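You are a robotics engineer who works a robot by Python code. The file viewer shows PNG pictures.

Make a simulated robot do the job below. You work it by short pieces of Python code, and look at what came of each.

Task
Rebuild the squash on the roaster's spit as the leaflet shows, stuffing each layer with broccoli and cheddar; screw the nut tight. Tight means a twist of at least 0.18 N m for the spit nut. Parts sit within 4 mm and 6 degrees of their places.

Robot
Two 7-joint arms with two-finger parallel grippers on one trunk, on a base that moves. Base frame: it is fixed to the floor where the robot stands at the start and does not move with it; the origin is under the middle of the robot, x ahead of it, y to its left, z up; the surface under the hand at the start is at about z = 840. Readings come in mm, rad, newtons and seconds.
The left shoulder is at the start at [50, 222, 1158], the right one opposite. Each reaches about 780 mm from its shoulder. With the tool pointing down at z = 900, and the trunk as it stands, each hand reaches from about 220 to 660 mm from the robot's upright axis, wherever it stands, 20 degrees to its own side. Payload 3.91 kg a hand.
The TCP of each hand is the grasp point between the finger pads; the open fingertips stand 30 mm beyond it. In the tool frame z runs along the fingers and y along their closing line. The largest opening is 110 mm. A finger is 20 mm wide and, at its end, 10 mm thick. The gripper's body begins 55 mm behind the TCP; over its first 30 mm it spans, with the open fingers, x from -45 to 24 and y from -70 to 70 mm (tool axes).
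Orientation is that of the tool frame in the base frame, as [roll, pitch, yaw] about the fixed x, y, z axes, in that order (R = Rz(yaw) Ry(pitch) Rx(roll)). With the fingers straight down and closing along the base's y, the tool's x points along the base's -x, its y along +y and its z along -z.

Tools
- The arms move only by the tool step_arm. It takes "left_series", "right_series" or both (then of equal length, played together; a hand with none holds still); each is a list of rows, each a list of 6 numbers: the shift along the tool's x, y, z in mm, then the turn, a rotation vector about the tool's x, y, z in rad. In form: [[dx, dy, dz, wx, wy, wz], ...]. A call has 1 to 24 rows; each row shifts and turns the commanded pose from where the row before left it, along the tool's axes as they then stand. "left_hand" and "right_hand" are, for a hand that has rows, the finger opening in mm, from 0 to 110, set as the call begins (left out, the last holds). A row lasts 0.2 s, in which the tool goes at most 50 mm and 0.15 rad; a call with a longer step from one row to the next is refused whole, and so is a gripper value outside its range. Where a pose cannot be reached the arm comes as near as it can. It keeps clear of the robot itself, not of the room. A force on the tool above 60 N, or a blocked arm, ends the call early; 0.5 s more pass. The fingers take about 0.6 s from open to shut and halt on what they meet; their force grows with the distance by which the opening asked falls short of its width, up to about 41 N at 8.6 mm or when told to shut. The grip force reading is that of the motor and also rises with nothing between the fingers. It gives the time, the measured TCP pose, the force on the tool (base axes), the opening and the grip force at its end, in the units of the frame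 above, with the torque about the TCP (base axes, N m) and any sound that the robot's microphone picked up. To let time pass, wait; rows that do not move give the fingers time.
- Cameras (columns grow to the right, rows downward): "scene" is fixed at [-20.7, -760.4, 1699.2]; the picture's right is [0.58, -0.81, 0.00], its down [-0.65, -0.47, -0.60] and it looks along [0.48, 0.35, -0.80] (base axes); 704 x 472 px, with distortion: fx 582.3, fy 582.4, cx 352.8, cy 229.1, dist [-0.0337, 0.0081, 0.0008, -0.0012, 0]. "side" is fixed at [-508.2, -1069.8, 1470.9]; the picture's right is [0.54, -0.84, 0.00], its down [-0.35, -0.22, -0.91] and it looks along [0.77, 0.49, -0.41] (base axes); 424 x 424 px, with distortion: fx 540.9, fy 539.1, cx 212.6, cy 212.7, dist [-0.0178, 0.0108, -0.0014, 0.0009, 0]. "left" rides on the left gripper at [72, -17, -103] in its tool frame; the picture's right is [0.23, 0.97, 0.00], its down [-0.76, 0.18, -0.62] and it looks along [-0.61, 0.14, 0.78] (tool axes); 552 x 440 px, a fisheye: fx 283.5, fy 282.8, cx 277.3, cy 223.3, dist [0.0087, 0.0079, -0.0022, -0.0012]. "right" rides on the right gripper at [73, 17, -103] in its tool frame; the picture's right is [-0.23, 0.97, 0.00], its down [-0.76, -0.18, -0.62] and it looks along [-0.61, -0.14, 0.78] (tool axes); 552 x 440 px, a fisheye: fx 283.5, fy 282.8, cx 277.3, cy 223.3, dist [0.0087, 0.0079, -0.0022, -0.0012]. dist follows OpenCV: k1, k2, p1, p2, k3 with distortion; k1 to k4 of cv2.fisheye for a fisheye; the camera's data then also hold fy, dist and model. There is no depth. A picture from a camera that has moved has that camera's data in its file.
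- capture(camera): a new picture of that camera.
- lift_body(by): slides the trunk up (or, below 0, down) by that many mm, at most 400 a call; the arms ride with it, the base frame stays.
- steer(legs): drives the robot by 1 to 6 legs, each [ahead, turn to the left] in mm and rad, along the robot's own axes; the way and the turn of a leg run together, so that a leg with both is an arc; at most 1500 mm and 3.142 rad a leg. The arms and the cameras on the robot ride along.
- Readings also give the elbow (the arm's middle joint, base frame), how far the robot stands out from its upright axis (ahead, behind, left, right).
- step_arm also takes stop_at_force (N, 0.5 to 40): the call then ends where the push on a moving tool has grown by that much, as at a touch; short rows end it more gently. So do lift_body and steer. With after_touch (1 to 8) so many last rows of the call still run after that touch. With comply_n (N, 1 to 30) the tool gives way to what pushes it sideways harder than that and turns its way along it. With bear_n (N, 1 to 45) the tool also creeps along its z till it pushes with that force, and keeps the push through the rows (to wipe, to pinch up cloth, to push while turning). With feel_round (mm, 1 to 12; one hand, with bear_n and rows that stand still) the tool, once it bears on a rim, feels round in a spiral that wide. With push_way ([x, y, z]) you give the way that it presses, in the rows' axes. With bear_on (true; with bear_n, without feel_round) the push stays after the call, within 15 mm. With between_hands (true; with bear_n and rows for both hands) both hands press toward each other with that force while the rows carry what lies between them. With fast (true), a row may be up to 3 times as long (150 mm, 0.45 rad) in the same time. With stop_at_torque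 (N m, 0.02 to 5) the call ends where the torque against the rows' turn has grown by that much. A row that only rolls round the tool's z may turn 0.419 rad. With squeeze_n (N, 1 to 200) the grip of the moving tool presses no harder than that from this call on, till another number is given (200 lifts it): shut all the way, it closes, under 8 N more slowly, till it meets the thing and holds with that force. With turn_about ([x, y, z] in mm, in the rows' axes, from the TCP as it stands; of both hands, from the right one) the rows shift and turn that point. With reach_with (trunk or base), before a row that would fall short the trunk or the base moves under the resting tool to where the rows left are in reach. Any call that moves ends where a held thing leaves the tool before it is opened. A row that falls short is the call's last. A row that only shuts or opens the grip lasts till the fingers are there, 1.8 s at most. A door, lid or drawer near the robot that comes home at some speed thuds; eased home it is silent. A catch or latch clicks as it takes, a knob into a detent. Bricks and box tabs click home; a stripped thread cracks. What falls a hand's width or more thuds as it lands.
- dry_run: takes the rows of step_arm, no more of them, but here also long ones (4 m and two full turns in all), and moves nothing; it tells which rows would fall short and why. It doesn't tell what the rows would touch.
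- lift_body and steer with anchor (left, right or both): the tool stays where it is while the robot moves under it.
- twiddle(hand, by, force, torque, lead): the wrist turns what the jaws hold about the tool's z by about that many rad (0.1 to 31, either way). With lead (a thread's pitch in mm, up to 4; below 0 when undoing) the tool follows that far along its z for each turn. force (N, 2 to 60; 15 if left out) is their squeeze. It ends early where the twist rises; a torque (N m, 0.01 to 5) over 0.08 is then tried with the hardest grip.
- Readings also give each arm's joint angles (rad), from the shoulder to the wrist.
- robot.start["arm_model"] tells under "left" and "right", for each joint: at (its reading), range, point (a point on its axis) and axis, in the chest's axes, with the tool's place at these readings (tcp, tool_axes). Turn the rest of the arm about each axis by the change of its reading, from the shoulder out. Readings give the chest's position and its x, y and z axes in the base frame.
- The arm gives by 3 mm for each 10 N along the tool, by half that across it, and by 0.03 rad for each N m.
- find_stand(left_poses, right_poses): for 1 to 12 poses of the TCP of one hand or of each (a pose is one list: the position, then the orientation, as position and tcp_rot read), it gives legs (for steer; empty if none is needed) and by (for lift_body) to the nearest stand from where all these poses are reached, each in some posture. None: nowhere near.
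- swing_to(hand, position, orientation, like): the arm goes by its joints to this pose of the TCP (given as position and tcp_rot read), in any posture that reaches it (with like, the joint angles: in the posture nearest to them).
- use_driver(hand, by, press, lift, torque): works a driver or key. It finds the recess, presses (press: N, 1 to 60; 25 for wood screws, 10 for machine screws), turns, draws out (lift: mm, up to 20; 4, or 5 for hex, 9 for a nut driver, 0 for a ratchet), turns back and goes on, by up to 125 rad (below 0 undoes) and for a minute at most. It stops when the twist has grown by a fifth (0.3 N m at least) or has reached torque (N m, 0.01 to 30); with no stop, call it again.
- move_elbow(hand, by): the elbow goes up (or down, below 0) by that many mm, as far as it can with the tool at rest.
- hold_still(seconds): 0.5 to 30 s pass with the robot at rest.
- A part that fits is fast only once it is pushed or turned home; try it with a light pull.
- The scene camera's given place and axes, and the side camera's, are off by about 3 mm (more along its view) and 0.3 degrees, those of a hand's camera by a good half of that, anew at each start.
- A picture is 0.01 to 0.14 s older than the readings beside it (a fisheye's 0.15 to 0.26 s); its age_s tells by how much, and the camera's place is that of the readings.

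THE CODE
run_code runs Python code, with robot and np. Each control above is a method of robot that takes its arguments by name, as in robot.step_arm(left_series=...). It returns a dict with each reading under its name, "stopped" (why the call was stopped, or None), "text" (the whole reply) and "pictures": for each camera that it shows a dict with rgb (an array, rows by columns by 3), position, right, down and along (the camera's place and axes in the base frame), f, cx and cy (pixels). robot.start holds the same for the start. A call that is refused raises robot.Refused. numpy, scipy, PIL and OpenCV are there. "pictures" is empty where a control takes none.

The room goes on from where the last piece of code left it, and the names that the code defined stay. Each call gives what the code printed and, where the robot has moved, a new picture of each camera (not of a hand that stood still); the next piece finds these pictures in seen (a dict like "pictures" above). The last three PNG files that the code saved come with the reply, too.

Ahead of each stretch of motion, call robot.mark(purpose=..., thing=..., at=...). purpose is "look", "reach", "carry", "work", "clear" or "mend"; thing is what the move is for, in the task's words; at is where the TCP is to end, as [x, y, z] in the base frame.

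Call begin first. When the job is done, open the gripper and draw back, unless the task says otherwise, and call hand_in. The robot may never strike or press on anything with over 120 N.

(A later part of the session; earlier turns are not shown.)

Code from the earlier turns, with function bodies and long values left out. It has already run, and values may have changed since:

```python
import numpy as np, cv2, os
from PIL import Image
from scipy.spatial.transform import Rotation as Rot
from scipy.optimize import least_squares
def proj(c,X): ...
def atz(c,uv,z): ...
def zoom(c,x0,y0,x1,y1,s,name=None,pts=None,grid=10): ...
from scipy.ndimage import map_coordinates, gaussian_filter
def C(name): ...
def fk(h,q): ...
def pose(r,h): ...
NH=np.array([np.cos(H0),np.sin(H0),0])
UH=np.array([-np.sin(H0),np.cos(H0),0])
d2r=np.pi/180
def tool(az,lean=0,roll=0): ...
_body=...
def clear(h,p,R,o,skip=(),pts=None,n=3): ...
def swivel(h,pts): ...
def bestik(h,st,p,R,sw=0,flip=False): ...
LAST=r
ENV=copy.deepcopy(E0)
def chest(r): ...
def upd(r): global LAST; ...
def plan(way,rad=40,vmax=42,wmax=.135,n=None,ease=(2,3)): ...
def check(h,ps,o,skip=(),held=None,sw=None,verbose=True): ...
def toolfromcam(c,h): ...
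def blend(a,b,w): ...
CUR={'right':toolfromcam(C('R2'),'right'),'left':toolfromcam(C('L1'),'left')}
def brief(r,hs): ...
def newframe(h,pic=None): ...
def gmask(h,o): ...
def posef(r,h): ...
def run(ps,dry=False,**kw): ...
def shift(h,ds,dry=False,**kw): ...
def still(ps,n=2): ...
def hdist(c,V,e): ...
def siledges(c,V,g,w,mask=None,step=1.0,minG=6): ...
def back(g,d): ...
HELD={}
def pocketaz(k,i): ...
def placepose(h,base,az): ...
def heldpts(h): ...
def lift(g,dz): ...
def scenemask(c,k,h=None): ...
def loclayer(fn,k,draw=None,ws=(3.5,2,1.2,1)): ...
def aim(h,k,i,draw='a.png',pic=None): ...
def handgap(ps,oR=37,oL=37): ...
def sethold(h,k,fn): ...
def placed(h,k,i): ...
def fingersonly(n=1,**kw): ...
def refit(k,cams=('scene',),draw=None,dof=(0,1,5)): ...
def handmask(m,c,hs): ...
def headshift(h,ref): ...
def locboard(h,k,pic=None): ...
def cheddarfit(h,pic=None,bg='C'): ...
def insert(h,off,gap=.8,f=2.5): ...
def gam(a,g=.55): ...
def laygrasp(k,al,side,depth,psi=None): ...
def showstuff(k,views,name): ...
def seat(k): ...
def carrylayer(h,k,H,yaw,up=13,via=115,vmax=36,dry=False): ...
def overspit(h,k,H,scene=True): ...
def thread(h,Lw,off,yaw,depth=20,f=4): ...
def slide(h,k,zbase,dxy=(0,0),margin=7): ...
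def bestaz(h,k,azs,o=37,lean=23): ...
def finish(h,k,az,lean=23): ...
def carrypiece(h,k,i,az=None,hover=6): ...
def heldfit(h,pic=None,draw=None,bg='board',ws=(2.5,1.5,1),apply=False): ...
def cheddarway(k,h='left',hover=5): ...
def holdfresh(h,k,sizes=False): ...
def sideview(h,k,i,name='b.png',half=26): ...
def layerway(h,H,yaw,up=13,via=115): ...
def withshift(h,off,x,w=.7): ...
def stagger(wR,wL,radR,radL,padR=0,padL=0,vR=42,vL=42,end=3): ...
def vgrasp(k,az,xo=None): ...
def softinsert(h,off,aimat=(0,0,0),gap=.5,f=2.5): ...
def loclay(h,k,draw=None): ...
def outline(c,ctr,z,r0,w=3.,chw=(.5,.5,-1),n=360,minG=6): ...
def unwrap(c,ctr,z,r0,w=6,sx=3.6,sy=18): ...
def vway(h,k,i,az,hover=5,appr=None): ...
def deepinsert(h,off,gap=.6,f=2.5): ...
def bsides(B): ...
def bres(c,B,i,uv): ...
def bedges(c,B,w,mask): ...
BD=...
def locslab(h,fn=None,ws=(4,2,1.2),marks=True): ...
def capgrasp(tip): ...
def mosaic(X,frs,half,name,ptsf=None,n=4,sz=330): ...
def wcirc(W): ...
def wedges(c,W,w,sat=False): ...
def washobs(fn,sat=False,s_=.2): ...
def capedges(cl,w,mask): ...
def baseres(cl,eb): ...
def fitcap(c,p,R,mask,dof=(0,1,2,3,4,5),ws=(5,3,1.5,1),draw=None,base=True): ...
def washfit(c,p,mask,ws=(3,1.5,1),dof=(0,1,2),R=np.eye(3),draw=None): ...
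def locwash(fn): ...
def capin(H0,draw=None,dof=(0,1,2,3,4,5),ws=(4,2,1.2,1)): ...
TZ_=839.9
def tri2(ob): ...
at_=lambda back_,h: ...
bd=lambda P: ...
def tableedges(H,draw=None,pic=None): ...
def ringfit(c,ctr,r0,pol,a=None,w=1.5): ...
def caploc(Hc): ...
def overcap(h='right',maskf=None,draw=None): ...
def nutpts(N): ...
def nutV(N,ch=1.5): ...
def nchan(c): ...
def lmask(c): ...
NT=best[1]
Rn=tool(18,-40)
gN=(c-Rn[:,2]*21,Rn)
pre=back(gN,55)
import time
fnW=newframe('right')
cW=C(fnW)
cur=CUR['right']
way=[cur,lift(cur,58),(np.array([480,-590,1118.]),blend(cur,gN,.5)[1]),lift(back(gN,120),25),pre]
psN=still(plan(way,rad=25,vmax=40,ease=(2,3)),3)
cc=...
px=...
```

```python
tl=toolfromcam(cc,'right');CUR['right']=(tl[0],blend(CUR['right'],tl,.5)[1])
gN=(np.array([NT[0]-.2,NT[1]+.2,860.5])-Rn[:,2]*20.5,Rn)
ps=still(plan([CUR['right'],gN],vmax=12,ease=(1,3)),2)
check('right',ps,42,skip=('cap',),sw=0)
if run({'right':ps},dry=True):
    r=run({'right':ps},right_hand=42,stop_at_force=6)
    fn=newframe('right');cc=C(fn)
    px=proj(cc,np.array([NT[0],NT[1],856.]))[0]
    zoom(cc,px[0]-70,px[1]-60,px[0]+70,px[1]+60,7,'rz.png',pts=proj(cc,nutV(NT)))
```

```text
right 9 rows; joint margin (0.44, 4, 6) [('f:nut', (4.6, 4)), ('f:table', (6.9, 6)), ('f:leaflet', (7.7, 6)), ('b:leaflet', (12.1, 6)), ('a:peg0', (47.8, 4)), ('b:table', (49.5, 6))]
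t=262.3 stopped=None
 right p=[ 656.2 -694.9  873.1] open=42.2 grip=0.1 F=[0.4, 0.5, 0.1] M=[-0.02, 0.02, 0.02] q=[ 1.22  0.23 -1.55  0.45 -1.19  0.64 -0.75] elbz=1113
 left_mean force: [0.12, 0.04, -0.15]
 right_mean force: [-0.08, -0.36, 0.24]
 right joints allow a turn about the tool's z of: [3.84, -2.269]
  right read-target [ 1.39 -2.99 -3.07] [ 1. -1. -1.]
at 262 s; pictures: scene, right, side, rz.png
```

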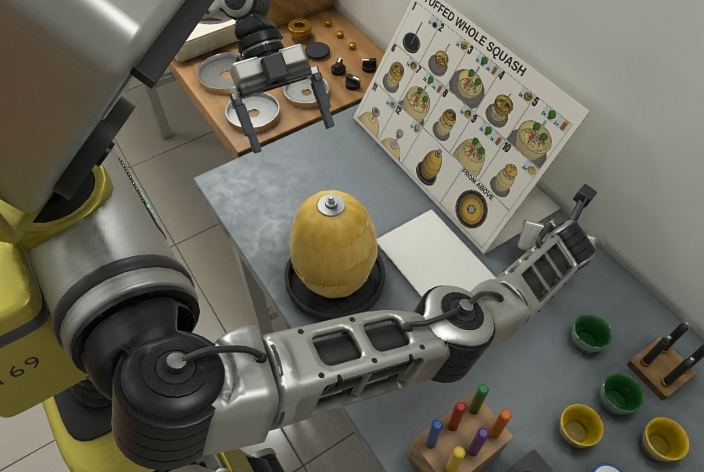

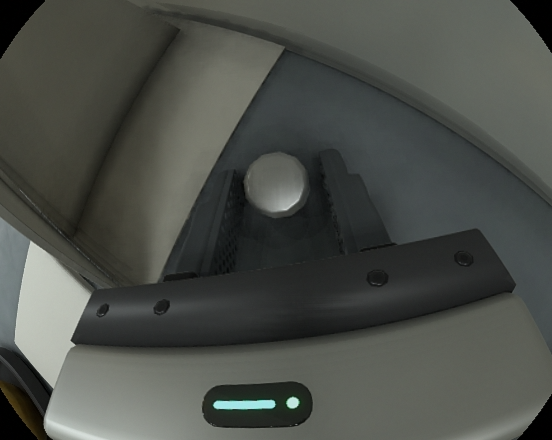

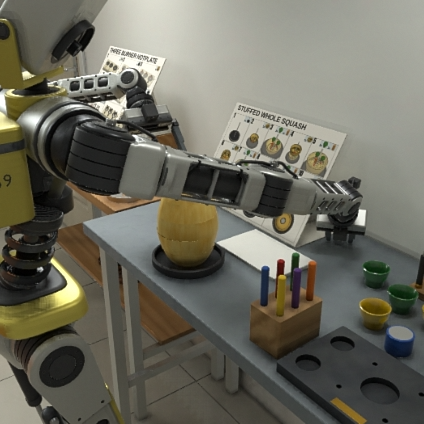

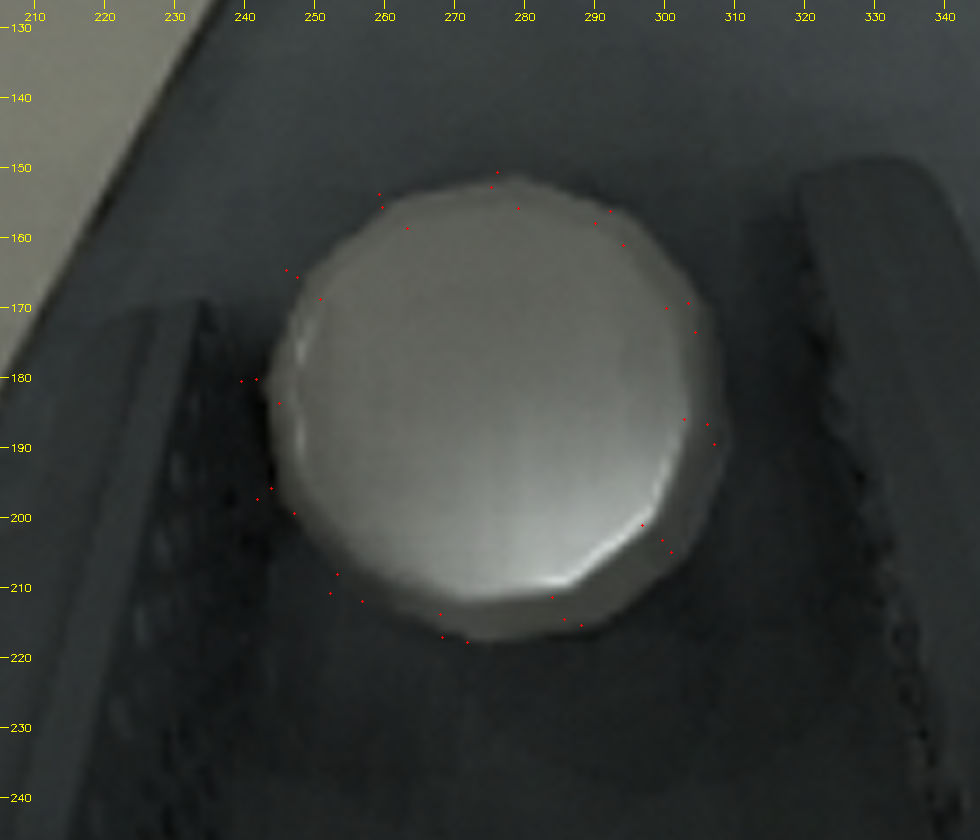

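```python
r=fingersonly(1,right_hand=0,squeeze_n=20)
time.sleep(.4)
fnG=newframe('right');cg=C(fnG)
zoom(cg,206,120,346,245,7,'rz.png')
print(LAST['right_position'],LAST['right_opening'],LAST['right_gripper_force'])
CUR['right']=blend(CUR['right'],posef(LAST,'right'),.5)
cur=CUR['right']
SPOT=np.array([505,-615.])
headw=np.array([NT[0],NT[1],860.7]);hN=cur[1].T@(headw-cur[0]);print('head in tool',hN)
gS=(np.r_[SPOT,860.7+9.8]-cur[1]@hN,cur[1])
way=[cur,lift(back(cur,22),12),lift(back(cur,55),12),lift(gS,42),lift(gS,7)]
psS=still(plan(way,rad=30,vmax=35,ease=(3,3)),3)
heldN=(np.vstack([nutV(NT),np.c_[NT[0]+9*np.cos(np.arange(12)*np.pi/6),NT[1]+9*np.sin(np.arange(12)*np.pi/6),np.full(12,TZ_)]])-cur[0])@cur[1]
check('right',psS,31,skip=('nut',),held=heldN,sw=0);print(run({'right':psS},dry=True))
for p,R in psS: print(p.round(1),(heldN@R.T+p)[:,2].min().round(1))
```

```text
t=263.4 None {'right': (30.5, 19.7, [0.2, 0.8, -0.4])}
[656.2, -694.9, 873.0] 30.5 19.7
head in tool [ 1.91 -3.03 17.79]
right 13 rows; joint margin (0.48, 4, 0) [('h:table', (7.7, 0)), ('f:table', (11.4, 0)), ('a:peg0', (15.0, 9)), ('f:leaflet', (16.6, 0)), ('b:leaflet', (17.0, 0)), ('a:peg1', (19.0, 9))]
True
[ 652.6 -696.6  880.8] 847.6
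[ 645.2 -699.   895.9] 862.8
[ 630.8 -703.5  916.7] 883.5
[ 602.4 -693.1  926.8] 893.6
[ 573.8 -674.4  926.3] 893.1
[ 545.2 -655.6  925.8] 892.6
[ 516.6 -636.9  925.2] 892.1
[ 497.9 -624.7  914.6] 881.4
[ 493.8 -621.9  898.4] 865.2
[ 493.7 -621.9  889.9] 856.7
[ 493.7 -621.9  889.9] 856.7
[ 493.7 -621.9  889.9] 856.7
[ 493.7 -621.9  889.9] 856.7
at 263 s; pictures: scene, right, side, rz.png
```

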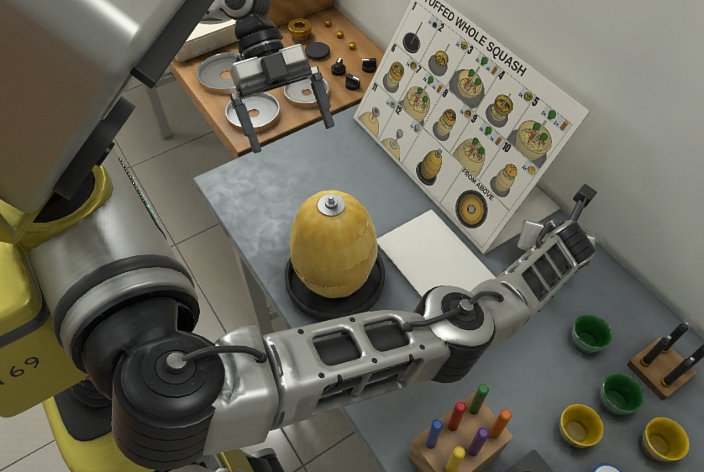

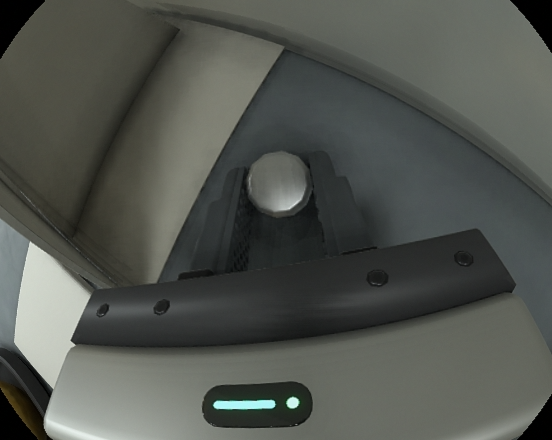

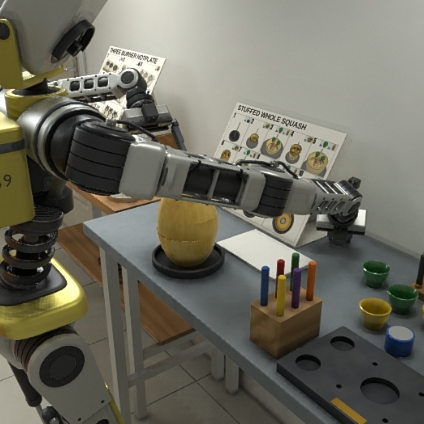

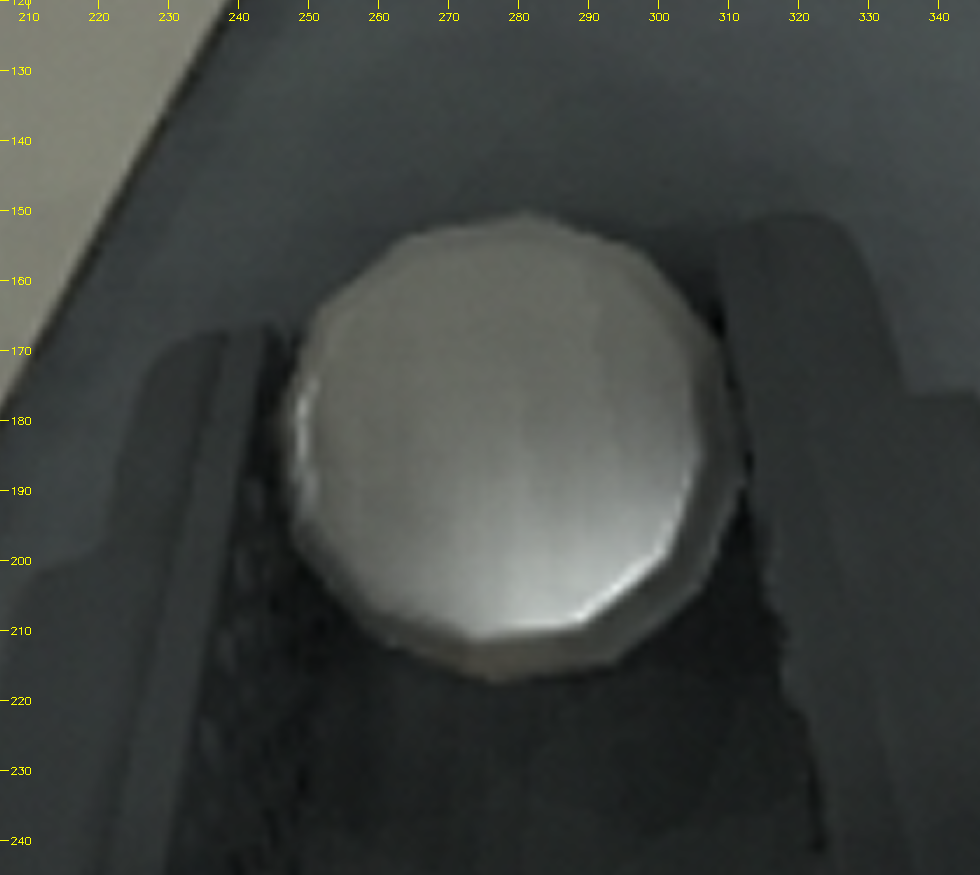

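```python
hN=np.array([1.9,0,17.8])
print('swivel now',swivel('right',fk('right',np.array(LAST['right_joint angles']))[2]))
ch=chest(LAST)
for spot in [(505,-615),(530,-625),(545,-600),(555,-560),(560,-520),(530,-560)]:
  d=np.array(spot)-BD[:2];a=np.radians(BD[2]);loc=np.array([d@[np.cos(a),np.sin(a)],d@[-np.sin(a),np.cos(a)]])
  for az in (18,0,-15,-31):
    R=tool(az,-40);p=np.r_[spot,870.5]-R@hN;out=[]
    for sw in (-12,0,15):
        q,e,m,j,pts=bestik('right',ch,p,R,sw=sw);cl=clear('right',p,R,40,skip=('nut','table'),pts=pts,n=2);out.append((round(m,2),cl[0]))
    q,e,m,j,pts=bestik('right',ch,np.r_[spot,893.],tool(az,0),sw=0)
    print(spot,loc.round(),az,out,'vert',round(e,1),round(m,2),j,clear('right',np.r_[spot,893.],tool(az,0),40,skip=('nut','table'),pts=pts,n=1))
```

```text
swivel now -1.211048998654962
(505, -615) [ 12. -55.] 18 [(np.float64(0.61), (-2.0, 'a:peg1')), (np.float64(0.61), (10.3, 'a:peg0')), (np.float64(0.56), (24.4, 'a:peg0'))] vert 0.0 0.66 6 [(44.9, 'b:leaflet')]
(505, -615) [ 12. -55.] 0 [(np.float64(0.25), (2.8, 'a:peg1')), (np.float64(0.26), (19.5, 'a:peg1')), (np.float64(0.23), (39.9, 'a:peg0'))] vert 0.0 0.66 6 [(47.0, 'b:leaflet')]
(505, -615) [ 12. -55.] -15 [(np.float64(0.11), (5.8, 'a:peg2')), (np.float64(0.16), (28.1, 'a:peg1')), (np.float64(0.19), (44.0, 'b:L3'))] vert 0.0 0.66 6 [(51.1, 'b:leaflet')]
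(505, -615) [ 12. -55.] -31 [(np.float64(0.08), (11.1, 'a:peg5')), (np.float64(0.17), (18.9, 'a:L4')), (np.float64(0.27), (18.9, 'a:L4'))] vert 0.0 0.66 6 [(54.4, 'f:leaflet')]
(530, -625) [ 39. -55.] 18 [(np.float64(0.69), (-1.1, 'a:peg0')), (np.float64(0.72), (12.8, 'a:peg0')), (np.float64(0.63), (29.0, 'a:peg0'))] vert 0.0 0.66 6 [(21.4, 'b:leaflet')]
(530, -625) [ 39. -55.] 0 [(np.float64(0.32), (2.9, 'a:peg1')), (np.float64(0.33), (22.0, 'a:peg0')), (np.float64(0.32), (40.6, 'a:peg0'))] vert 0.0 0.66 6 [(24.9, 'b:leaflet')]
(530, -625) [ 39. -55.] -15 [(np.float64(0.16), (8.1, 'a:peg1')), (np.float64(0.21), (30.0, 'a:peg1')), (np.float64(0.25), (35.9, 'f:leaflet'))] vert 0.0 0.66 6 [(32.2, 'b:leaflet')]
(530, -625) [ 39. -55.] -31 [(np.float64(0.11), (12.3, 'a:peg5')), (np.float64(0.2), (29.1, 'f:leaflet')), (np.float64(0.3), (29.1, 'f:leaflet'))] vert 0.0 0.66 6 [(30.9, 'f:leaflet')]
(545, -600) [ 44. -27.] 18 [(np.float64(0.64), (5.6, 'a:peg0')), (np.float64(0.68), (20.5, 'a:peg0')), (np.float64(0.62), (21.6, 'f:leaflet'))] vert 0.0 0.66 6 [(16.9, 'b:leaflet')]
(545, -600) [ 44. -27.] 0 [(np.float64(0.29), (8.2, 'a:peg1')), (np.float64(0.32), (27.9, 'f:leaflet')), (np.float64(0.32), (27.9, 'f:leaflet'))] vert 0.0 0.66 6 [(12.2, 'b:leaflet')]
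(545, -600) [ 44. -27.] -15 [(np.float64(0.16), (12.5, 'a:peg5')), (np.float64(0.22), (30.7, 'f:leaflet')), (np.float64(0.28), (30.7, 'f:leaflet'))] vert 0.0 0.66 6 [(17.2, 'b:leaflet')]
(545, -600) [ 44. -27.] -31 [(np.float64(0.12), (11.8, 'a:L4')), (np.float64(0.22), (11.8, 'a:L4')), (np.float64(0.34), (11.8, 'a:L4'))] vert 0.0 0.66 6 [(26.3, 'f:leaflet')]
(555, -560) [39. 14.] 18 [(np.float64(0.55), (10.0, 'a:peg1')), (np.float64(0.58), (19.4, 'f:leaflet')), (np.float64(0.57), (19.4, 'f:leaflet'))] vert 0.0 0.56 2 [(20.5, 'f:leaflet')]
(555, -560) [39. 14.] 0 [(np.float64(0.25), (12.7, 'a:peg5')), (np.float64(0.29), (24.6, 'f:leaflet')), (np.float64(0.31), (24.6, 'f:leaflet'))] vert 0.0 0.56 2 [(16.4, 'b:leaflet')]
(555, -560) [39. 14.] -15 [(np.float64(0.15), (5.5, 'a:L4')), (np.float64(0.22), (5.5, 'a:L4')), (np.float64(0.3), (5.5, 'a:L4'))] vert 0.0 0.56 2 [(19.2, 'b:leaflet')]
(555, -560) [39. 14.] -31 [(np.float64(0.13), (-15.4, 'a:L4')), (np.float64(0.24), (-15.4, 'a:L4')), (np.float64(0.38), (-15.4, 'a:L4'))] vert 0.0 0.56 2 [(23.6, 'b:leaflet')]
(560, -520) [29. 54.] 18 [(np.float64(0.47), (13.8, 'a:peg5')), (np.float64(0.5), (21.2, 'b:L3')), (np.float64(0.49), (21.2, 'b:L3'))] vert 0.0 0.47 2 [(28.9, 'f:leaflet')]
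(560, -520) [29. 54.] 0 [(np.float64(0.22), (1.2, 'a:L4')), (np.float64(0.27), (1.2, 'a:L4')), (np.float64(0.31), (1.2, 'a:L4'))] vert 0.0 0.47 2 [(24.7, 'b:leaflet')]
(560, -520) [29. 54.] -15 [(np.float64(0.14), (-23.5, 'a:cap')), (np.float64(0.23), (-23.5, 'a:cap')), (np.float64(0.32), (-23.5, 'a:cap'))] vert 0.0 0.47 2 [(27.5, 'b:leaflet')]
(560, -520) [29. 54.] -31 [(np.float64(0.14), (-33.3, 'a:cap')), (np.float64(0.27), (-32.8, 'a:cap')), (np.float64(0.41), (-32.8, 'a:cap'))] vert 0.0 0.47 2 [(31.9, 'b:leaflet')]
(530, -560) [16.  5.] 18 [(np.float64(0.49), (6.4, 'a:peg1')), (np.float64(0.5), (28.6, 'a:peg1')), (np.float64(0.46), (39.8, 'f:leaflet'))] vert 0.0 0.66 2 [(40.9, 'f:leaflet')]
(530, -560) [16.  5.] 0 [(np.float64(0.21), (10.4, 'a:peg2')), (np.float64(0.24), (17.5, 'b:L3')), (np.float64(0.25), (17.5, 'b:L3'))] vert 0.0 0.66 2 [(36.8, 'b:leaflet')]
(530, -560) [16.  5.] -15 [(np.float64(0.11), (0.4, 'a:L4')), (np.float64(0.18), (0.4, 'a:L4')), (np.float64(0.25), (0.4, 'a:L4'))] vert 0.0 0.66 2 [(39.5, 'b:leaflet')]
(530, -560) [16.  5.] -31 [(np.float64(0.11), (-25.8, 'a:cap')), (np.float64(0.22), (-25.8, 'a:cap')), (np.float64(0.34), (-25.8, 'a:cap'))] vert 0.0 0.66 2 [(44.0, 'b:leaflet')]
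at 263 s; pictures: none, as the robot has not moved
```

```python
SPOT=np.array([522,-588.]);Rs=Rot.from_rotvec([0,0,-8*d2r]).as_matrix()@cur[1]
gS=(np.r_[SPOT,860.7+9.8]-Rs@hN,Rs)
way=[cur,lift(back(cur,22),14),lift(back(cur,62),16),lift(gS,52),lift(gS,22)]
psS=still(plan(way,rad=30,vmax=35,ease=(3,3)),2)
for sw in (-12,0): check('right',psS,31,skip=('nut',),held=heldN,sw=sw)
if run({'right':psS},dry=True):
    robot.mark(purpose='carry',thing='spit nut',at=[float(v) for v in gS[0]])
    r=run({'right':psS})
    print(LAST['right_elbow'],'swivel',swivel('right',fk('right',np.array(LAST['right_joint angles']))[2]))
    check('right',[gS],31,skip=('nut',))
    fnH=newframe('right');chh=C(fnH);zoom(chh,206,120,346,245,7,'rz.png')
```

```text
right 13 rows; joint margin (0.42, 5, 10) [('h:table', (7.1, 0)), ('f:table', (10.9, 0)), ('f:leaflet', (16.3, 0)), ('b:leaflet', (16.6, 0)), ('a:peg1', (18.2, 10)), ('a:peg2', (20.5, 10))]
right 13 rows; joint margin (0.43, 5, 10) [('h:table', (7.1, 0)), ('f:table', (10.9, 0)), ('f:leaflet', (16.3, 0)), ('b:leaflet', (16.6, 0)), ('h:leaflet', (25.4, 5)), ('a:peg1', (39.4, 10))]
t=266.1 stopped=None
 right p=[ 508.5 -588.4  904.9] open=30.5 grip=19.8 F=[-0.1, 0.1, -0.1] M=[0.02, 0.04, -0.02] q=[ 1.4   0.7  -1.91  1.78 -2.45  0.67  1.01] elbz=1167
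 left_mean force: [-0.19, -0.09, 0.18]
 right_mean force: [0.42, -0.21, -0.81]
 right joints allow a turn about the tool's z of: [3.316, -4.887]
  right read-target [-0.83  1.35  0.04] [-8. -1.  4.]
[187.5, -782.4, 1167.6] swivel 11.141470305954599
right 1 rows; joint margin (0.37, 5, 0) [('f:table', (13.6, 0)), ('a:peg0', (38.9, 0)), ('a:peg1', (42.1, 0)), ('f:leaflet', (43.7, 0)), ('b:L3', (54.0, 0)), ('a:peg2', (54.3, 0))]
at 266 s; pictures: scene, right, side, rz.png
```

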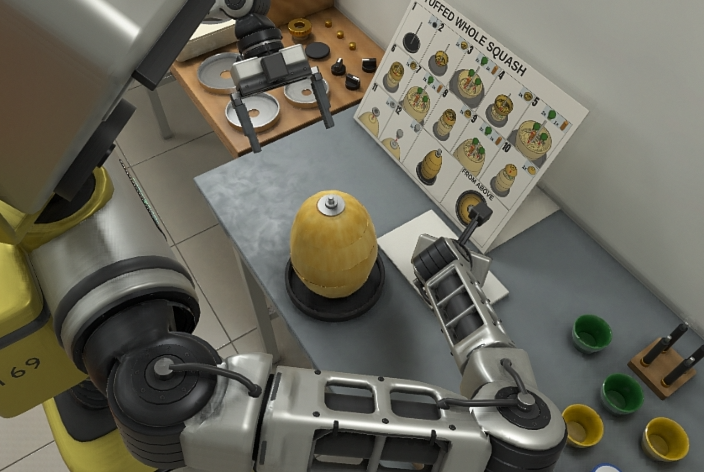

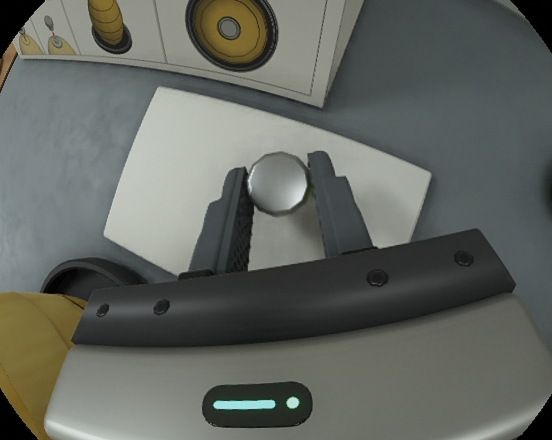

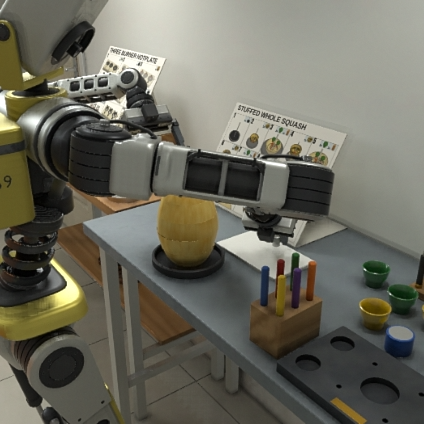

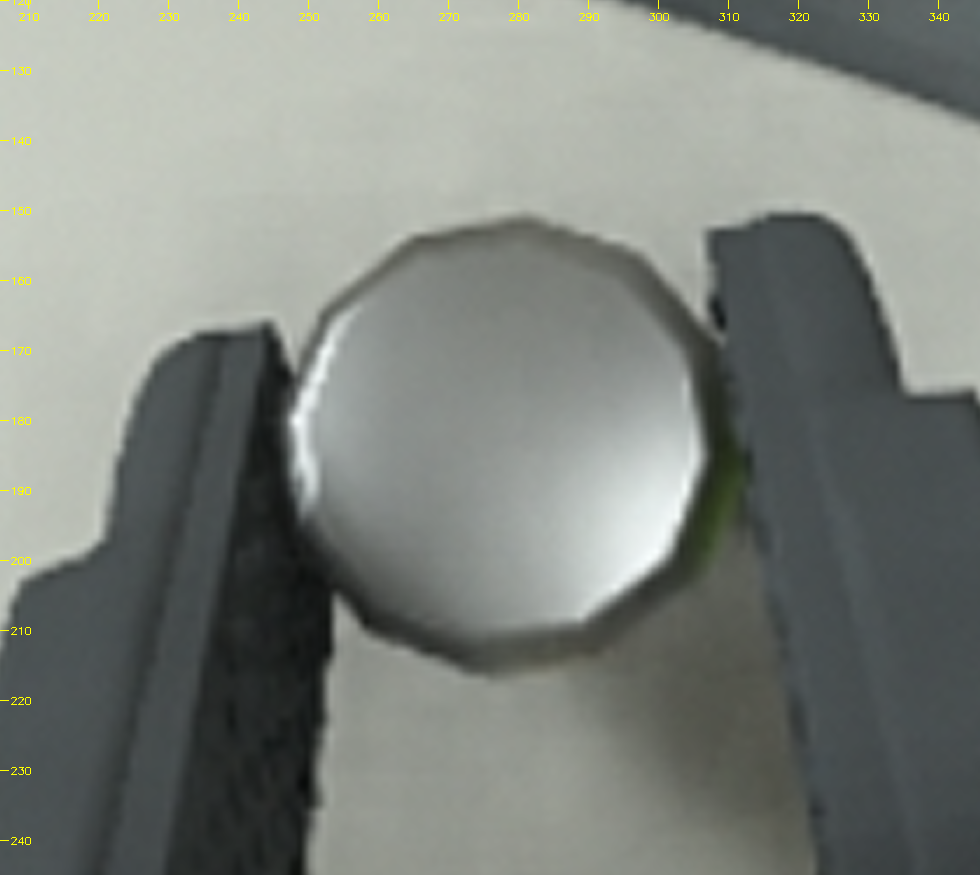

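```python
fnb,tl=locslab('right',fnH,marks=False)
p,R=CUR['right'];print(p,gS[0],'height',p[2]-gS[0][2])
h0=p[2]-gS[0][2]
ds=[[0,0,-d] for d in list(np.linspace(0,h0-3.5,5)[1:])+list(h0-3.5+np.arange(1,9)*.9)]
r=shift('right',ds,stop_at_force=2.0)
```

```text
slab [(0, 67, 0.17), (1, 40, 0.15), (2, 22, 0.16), (3, 12, 0.2)] dp [-0.7   0.73  0.24] [-0.8 -0.5 -0.8] sd [0.56 0.51 0.21] cmd err [-1.52  1.07 -0.39]
[ 507.44 -588.63  904.53] [ 509.29 -590.24  882.9 ] height 21.623925215037616
t=268.7 stopped=stopped in row 10 (right hand): the force on the tool changed by as much as was asked; the commanded pose now lies on the row's line, as far along as the tool got
 right p=[ 509.4 -588.9  884.4] open=30.5 grip=19.5 F=[0.5, -0.5, 0.3] M=[0.02, -0.02, -0.01] q=[ 1.35  0.68 -1.92  1.73 -2.5   0.63  1.04] elbz=1155
 right joints allow a turn about the tool's z of: [3.316, -4.887]
 stopped in row 10 (right hand): the force on the tool changed by as much as was asked; the commanded pose now lies on the row's line, as far along as the tool got
  right read-target [ 1.92 -0.76  5.24] [-3. -1.  1.]
at 269 s; pictures: scene, right, side
```

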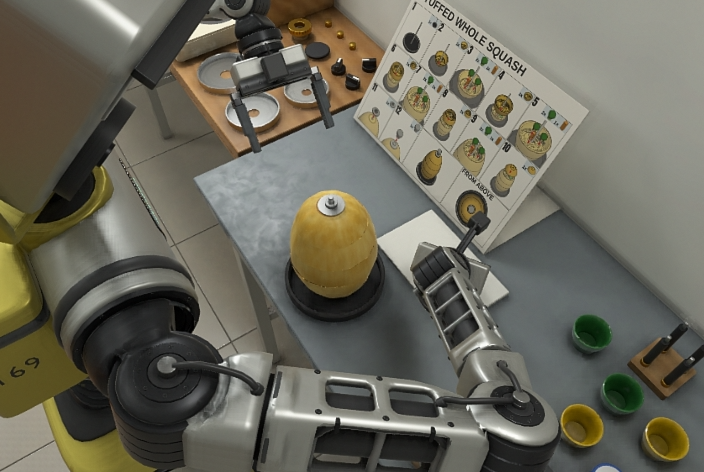

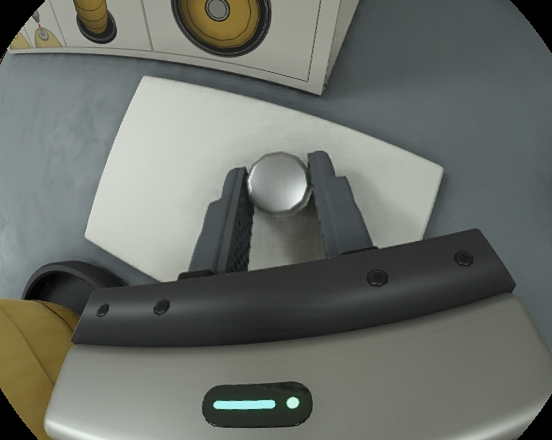

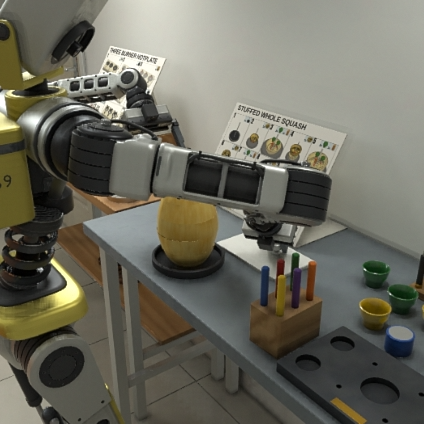

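```python
fnS,tl=locslab('right',marks=False);cS=C(fnS)
ZB=849.7
def nutfit(c,N0,o,free=(0,1,2),name=None,sgn=-1,ws=(3,1.5,1),ch=1.5):
    N=np.array(N0,float);g=sgn*gaussian_filter(c['rgb'].astype(float).mean(2),.6);m=gmask('right',o)
    for w in ws:
        e=siledges(c,nutV(N,ch),g,w,m)
        def f(y):
            M=N.copy();M[list(free)]=y;return hdist(c,nutV(M,ch),e)
        s=least_squares(f,N[list(free)],loss='soft_l1',f_scale=.3,diff_step=None,x_scale=1.);N[list(free)]=s.x
    print('nut',N.round(2),len(e),'rms',np.sqrt(np.mean(s.fun**2)).round(2))
    if name:
        px=proj(c,np.array([N[0],N[1],N[4]]))[0];zoom(c,px[0]-60,px[1]-55,px[0]+60,px[1]+55,8,name,pts=np.vstack([e]))
    return N
hw=tl[0]+tl[1]@hN
N0=np.array([hw[0],hw[1],NT[2]-8+1.8,NT[3],NT[4]+9.8,NT[5]+9.8])
N1=nutfit(cS,N0,31,name='rz.png');print(hw, 'in tool',tl[1].T@(np.array([N1[0],N1[1],870.5])-tl[0]))
az0=np.degrees(np.arctan2(-tl[1][0,1],tl[1][1,1]))
print('tool y az',np.degrees(np.arctan2(tl[1][1,1],tl[1][0,1])))
```

```text
slab [(0, 68, 0.19), (1, 39, 0.1), (2, 21, 0.13), (3, 11, 0.11)] dp [-0.11  0.64  0.28] [-0.2 -0.1 -0.1] sd [0.41 0.34 0.16] cmd err [-1.25  0.1  -1.09]
nut [ 520.53 -586.96   23.63   16.06  864.67  876.39] 67 rms 0.26
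[ 520.81 -587.07  870.95] in tool [ 1.42 -0.16 17.98]
tool y az -79.75946593289184
at 269 s; pictures: rz.png
```

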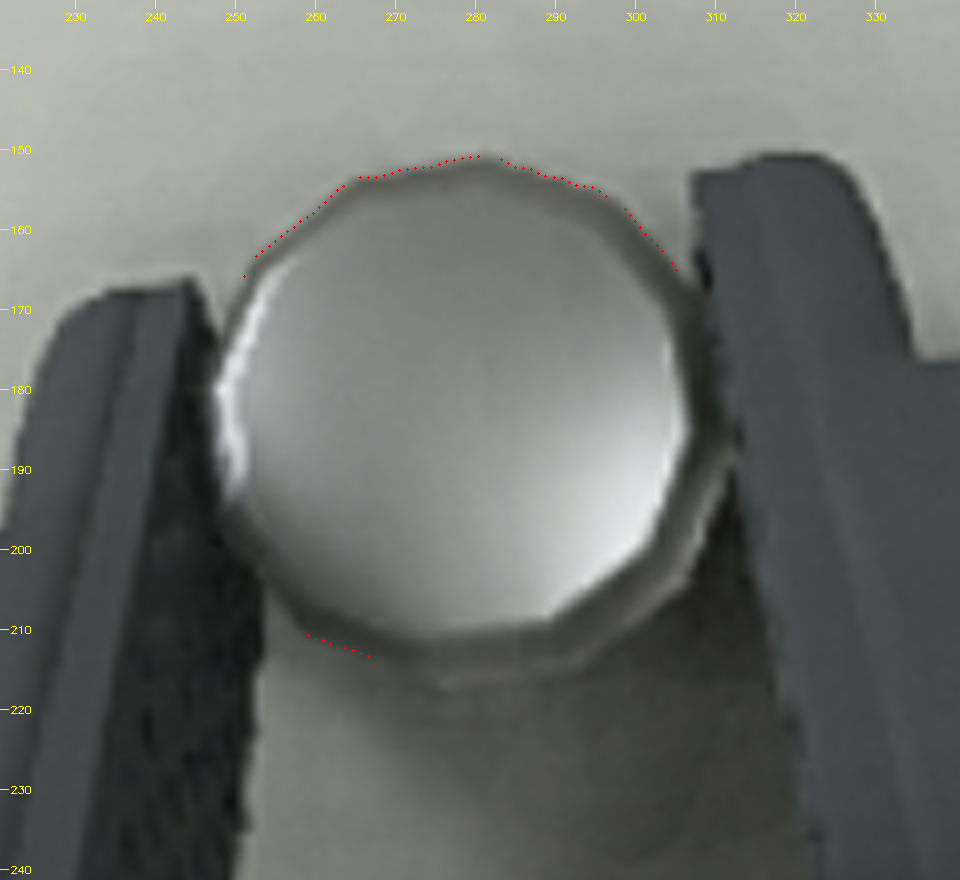

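```python
hw=np.array([N1[0],N1[1],870.5]);ENV['nut']=('nut',np.array([N1[0],N1[1],ZB]))
cur=CUR['right'];Rv=tool(9,0);h0_=cur[1].T@(hw-cur[0]);h1_=np.array([0,0,20.2])
ws=np.cumsum([.5,.85,1,1,1,.85,.5]);ws/=ws[-1]
ps=[]
for w in ws:
    R=blend(cur,(cur[0],Rv),w)[1];ps.append((hw-R@(h0_+(h1_-h0_)*w),R))
ps=still(ps,3)
check('right',ps,44,skip=())
if run({'right':ps},dry=True):
    robot.mark(purpose='reach',thing='spit nut',at=[float(v) for v in ps[-1][0]])
    fingersonly(1,right_hand=44)
    r=run({'right':ps})
    fnV,tl=locslab('right',marks=False);cV=C(fnV)
    N2=nutfit(cV,N1,44,name='rz.png');print('in tool',tl[1].T@(np.array([N2[0],N2[1],870.5])-tl[0]),tl[1][:,2]*1e3)
```

```text
right 10 rows; joint margin (0.49, 5, 0) [('f:nut', (5.8, 0)), ('f:table', (14.2, 0)), ('b:leaflet', (36.3, 6)), ('f:leaflet', (44.1, 0)), ('a:peg0', (48.7, 0)), ('a:peg1', (52.9, 0))]
t=269.0 None {'right': (44.8, 0.0, [0.1, 1.1, 0.5])}
t=271.1 stopped=None
 right p=[ 519.5 -586.7  890.1] open=44.8 grip=0.0 F=[0.2, -0.2, 0.2] M=[-0.01, -0.01, 0.0] q=[ 1.5   0.3  -1.95  1.18 -1.48  1.17  0.35] elbz=1187
 left_mean force: [-0.05, 0.14, -0.08]
 right_mean force: [-0.06, 0.05, 0.02]
 right joints allow a turn about the tool's z of: [2.618, -3.316]
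  right read-target [-1.04 -0.22 -0.49] [ 4. -4.  1.]
slab [(1, 30, 0.15), (2, 18, 0.15), (3, 16, 0.14)] dp [-0.51 -0.55 -0.37] [ 0.8 -0.1 -2.2] sd [0.58 0.61 0.39] cmd err [ 0.76 -0.16 -0.11]
nut [ 520.66 -587.31   23.91   16.06  864.67  876.39] 98 rms 0.26
in tool [-0.34  0.16 19.89] [   4.84    5.76 -999.97]
at 271 s; pictures: scene, right, side, rz.png
```

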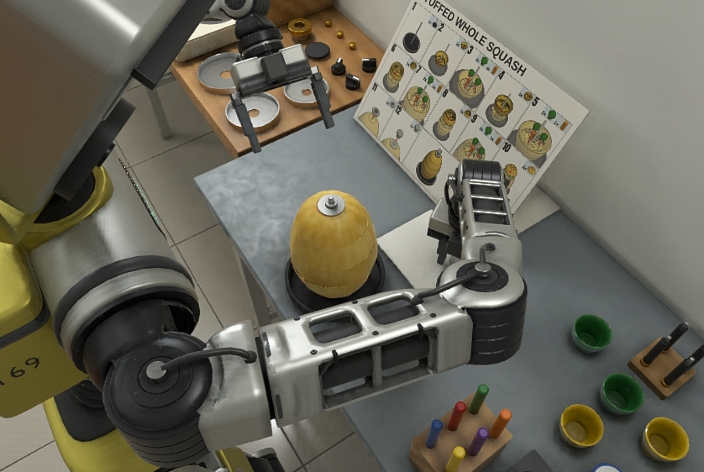

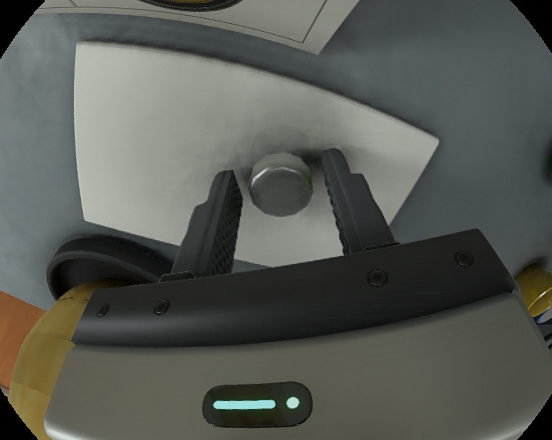

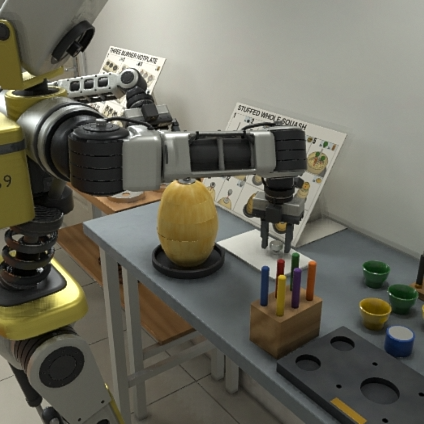

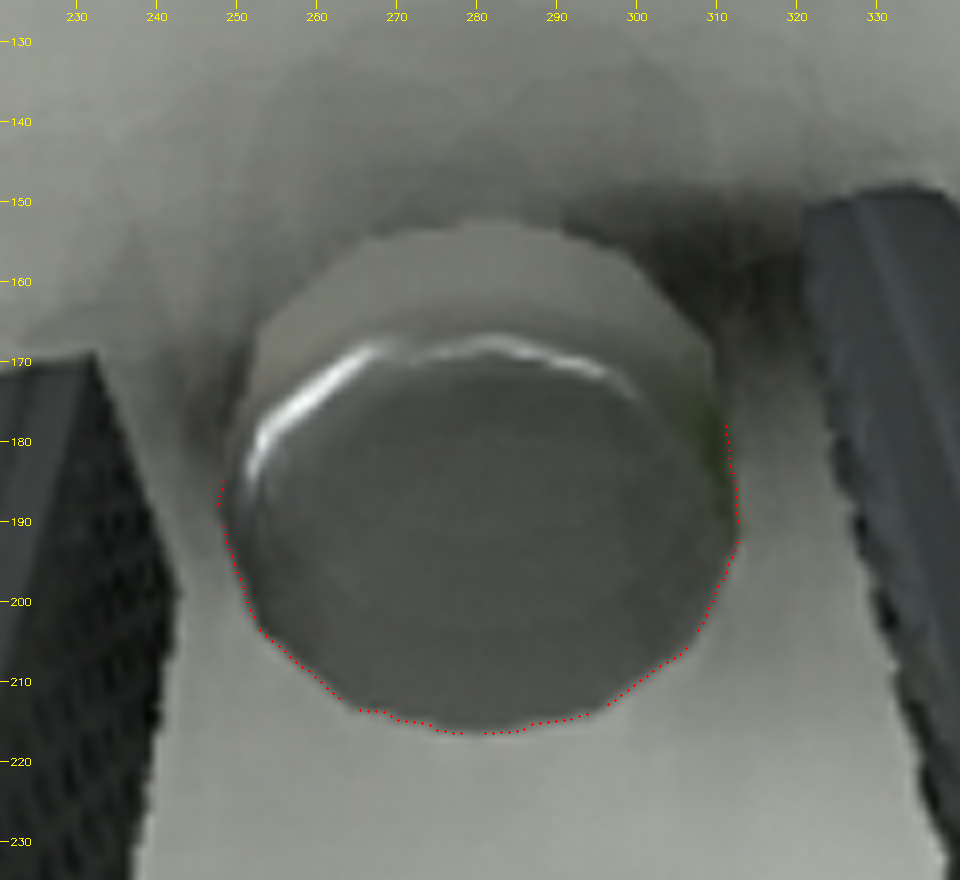

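```python
def nutedges(c,N,o,w=1.2):
    g=gaussian_filter(c['rgb'].astype(float).mean(2),.6);m=gmask('right',o)
    a=siledges(c,nutV(N),-g,w,m,minG=5);b=siledges(c,nutV(N),g,w,m,minG=5)
    return a,b
EE=[]
for fn_,o in ((fnS,31),(fnV,44)):
    c_=C(fn_);a,b=nutedges(c_,N2,o)
    if fn_==fnV: b=b[b[:,1]<178]
    else: b=b[b[:,1]>205]
    print(len(a),len(b));EE.append((c_,np.vstack([a,b])))
aH=None
def f(y):
    return np.concatenate([hdist(c_,nutV(y[:6],y[6]),e) for c_,e in EE]+[[(y[6]-1.5)*.5,(y[4]-864.7)*.3,(y[5]-876.4)*.3]])
s=least_squares(f,np.r_[N2,1.5],loss='soft_l1',f_scale=.3);print(s.x.round(2),np.sqrt(np.mean(s.fun**2)))
N3=s.x[:6];tl=toolfromcam(cV,'right');print('in tool',tl[1].T@(np.array([N3[0],N3[1],(N3[4]+N3[5])/2])-tl[0]))
zoom(cV,225,135,335,235,9,'rz.png',pts=np.vstack([EE[1][1],proj(cV,nutV(N3,s.x[6]))]))
```

```text
70 24
98 74
[ 520.64 -587.27   23.71   15.89  864.74  876.56    1.44] 0.26154552555792004
in tool [-0.36  0.12 19.74]
at 271 s; pictures: rz.png
```

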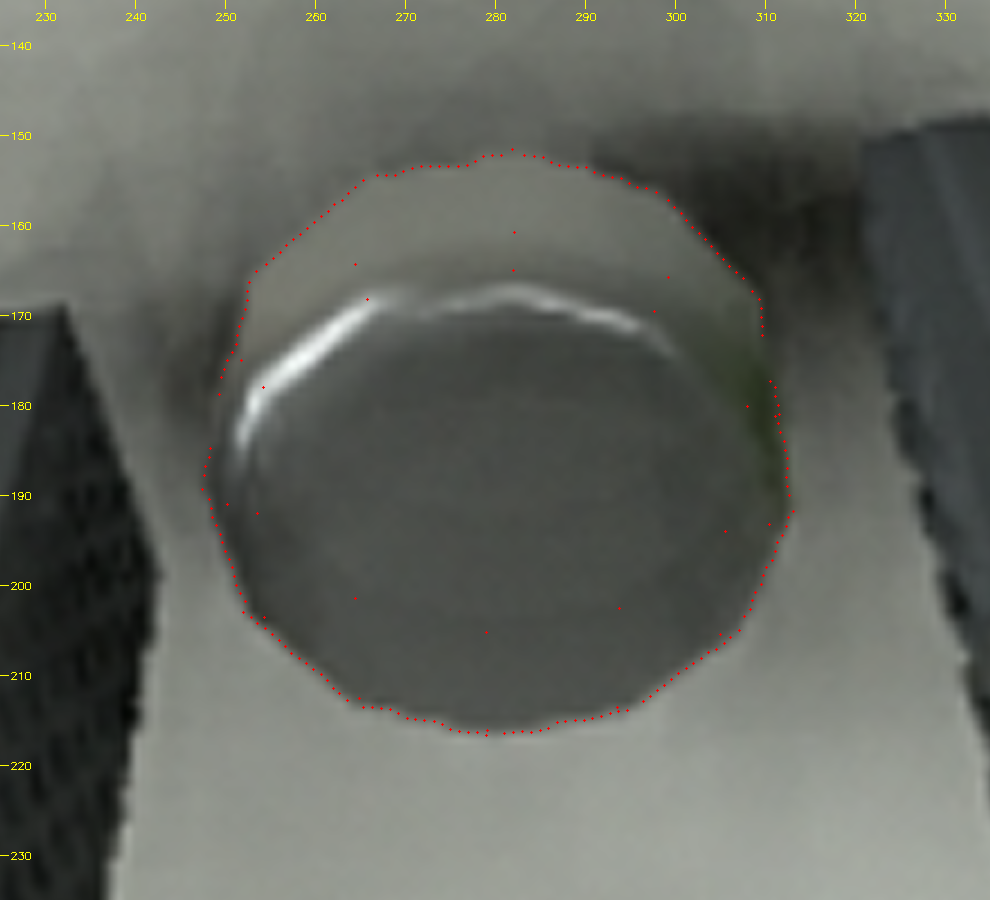

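```python
r=upd(robot.step_arm(right_series=[[-0.35,0.1,0,0,0,0]]+[[0]*6]*6,right_hand=0,squeeze_n=20));brief(r,['right'])
time.sleep(.3)
fnV2,tl=locslab('right',marks=False);cV2=C(fnV2)
a,b=nutedges(cV2,N3,31,1.5);e=np.vstack([a[a[:,1]>195],b[b[:,1]<168]])
s=least_squares(lambda y:hdist(cV2,nutV(np.r_[y,N3[3:]]),e),N3[:3],loss='soft_l1',f_scale=.3);N4=np.r_[s.x,N3[3:]]
hT=tl[1].T@(np.array([N4[0],N4[1],(N4[4]+N4[5])/2])-tl[0]);print(N4.round(2),len(e),np.sqrt(np.mean(s.fun**2)),'in tool',hT)
zoom(cV2,225,135,335,235,9,'rz.png',pts=np.vstack([e,proj(cV2,nutV(N4))]))
```

```text
t=273.3 stopped=None
 right p=[ 519.5 -586.9  890.1] open=30.3 grip=18.7 F=[0.3, 0.6, 0.2] M=[-0.05, -0.02, 0.01] q=[ 1.5   0.3  -1.95  1.18 -1.48  1.17  0.35] elbz=1187
 left_mean force: [0.16, -0.12, -0.08]
 right_mean force: [0.11, -0.25, -0.22]
 right joints allow a turn about the tool's z of: [2.618, -3.316]
slab [(1, 31, 0.17), (2, 24, 0.11), (3, 23, 0.1)] dp [-0.7  -0.52 -0.42] [ 1.4 -0.3 -1.4] sd [0.58 0.67 0.35] cmd err [ 0.05 -0.01 -0.  ]
[ 520.45 -587.     23.16   15.89  864.74  876.56] 112 0.20928640788579478 in tool [-0.58 -0.21 19.74]
at 273 s; pictures: scene, right, side, rz.png
```

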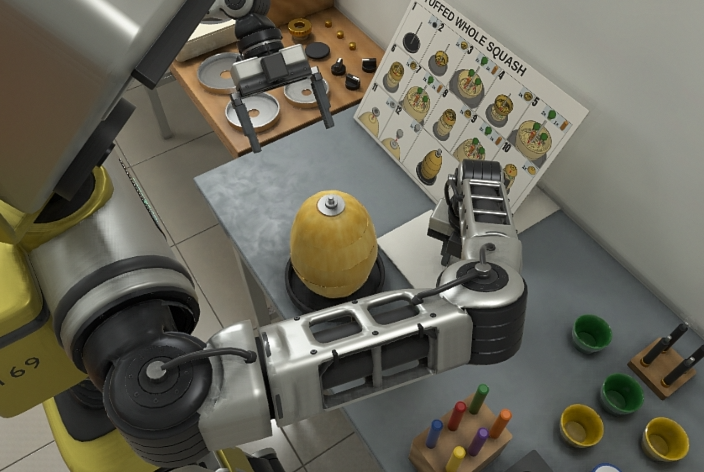

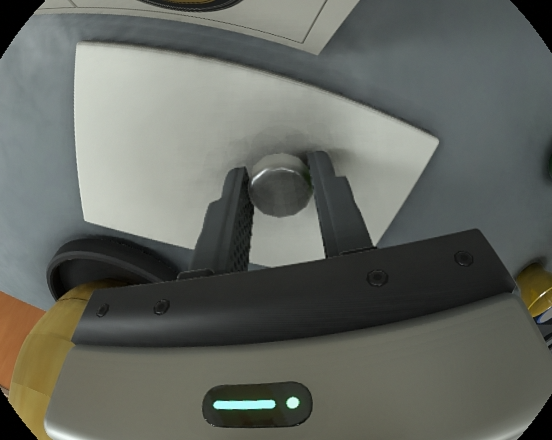

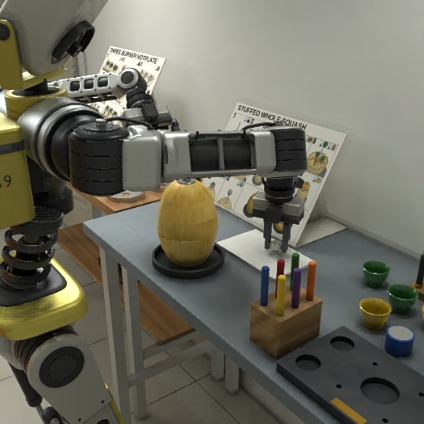

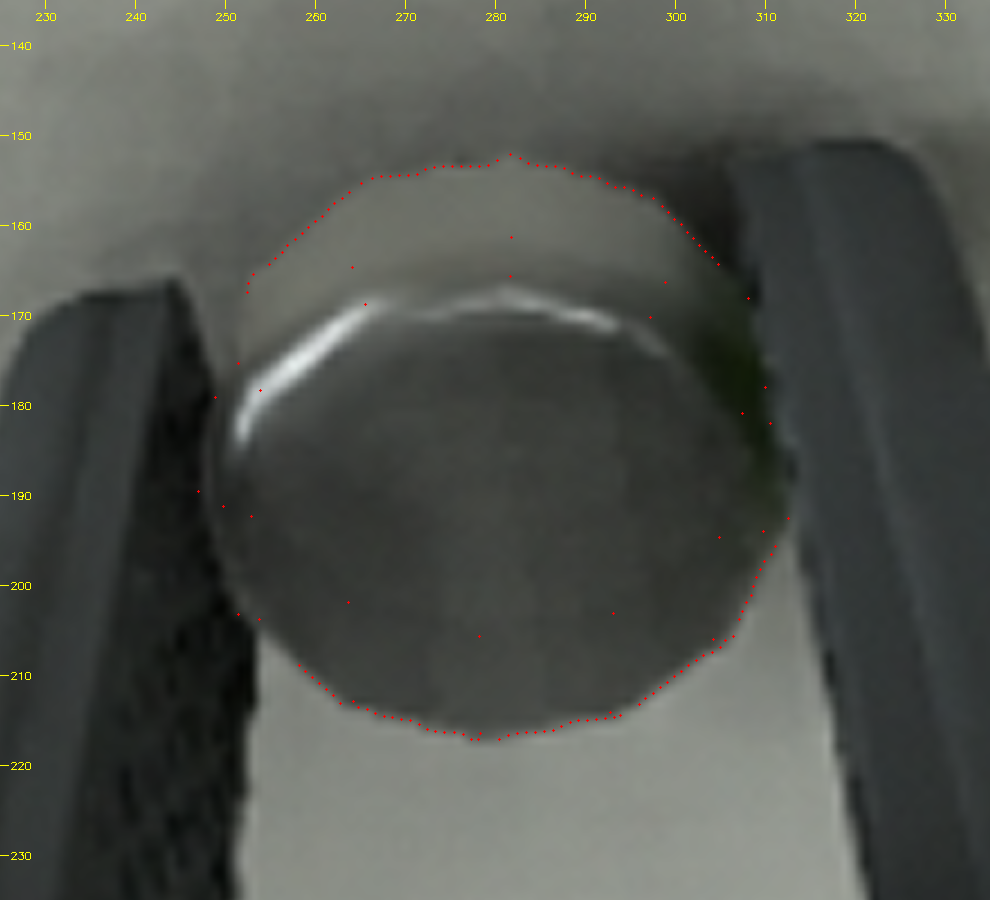

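```python
cur=CUR['right'];Rk=tool(-31,0)
NB=np.array([hT[0],hT[1],40.6])   # neck bottom in tool
TIP=np.array([388.1,-425.85,1061.9])
gK=(TIP-Rk@NB,Rk);hov=lift(gK,24)
heldN=(np.vstack([nutV(N4),np.c_[N4[0]+9*np.cos(np.arange(12)*np.pi/6),N4[1]+9*np.sin(np.arange(12)*np.pi/6),np.full(12,ZB)]])-cur[0])@cur[1]
way=[cur,lift(cur,70),(np.array([470,-525,1125.]),blend(cur,gK,.65)[1]),lift(gK,42),hov]
ps=still(plan(way,rad=45,vmax=38,ease=(2,4)),3)
check('right',ps,31,skip=('nut',),held=heldN)
handgap({'right':ps,'left':[CUR['left']]*len(ps)},31,110)
if run({'right':ps},dry=True):
    robot.mark(purpose='carry',thing='spit nut',at=[float(v) for v in gK[0]])
    r=run({'right':ps});ENV.pop('nut',None)
    fnK=newframe('right');cK=C(fnK)
    zoom(cK,220,100,340,230,8,'rz.png',pts=proj(cK,np.array([TIP,TIP-[0,0,12]])))
    LK=robot.capture(camera='left')['pictures']['left'];zoom(LK,215,180,295,270,11,'l.png')
```

```text
right 17 rows; joint margin (0.49, 6, 11) [('h:table', (21.5, 0)), ('h:spit', (24.3, 13)), ('f:table', (32.0, 0)), ('f:spit', (36.4, 13)), ('b:leaflet', (41.9, 0)), ('h:cap', (43.6, 13))]
hand gap (112, 13)
t=276.8 stopped=None
 right p=[ 389.9 -425.1 1125. ] open=30.3 grip=18.6 F=[-0.6, 0.6, -0.7] M=[0.02, 0.03, 0.0] q=[ 2.07  0.26 -1.76  1.84 -1.11  1.41  1.67] elbz=1353
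 left_mean force: [-0.14, 0.15, 0.15]
 right_mean force: [0.26, 0.15, -0.71]
 right joints allow a turn about the tool's z of: [1.92, -4.712]
  right read-target [ 1.1   0.86 -1.38] [-4.  7.  0.]
at 277 s; pictures: scene, right, side, rz.png, l.png
```

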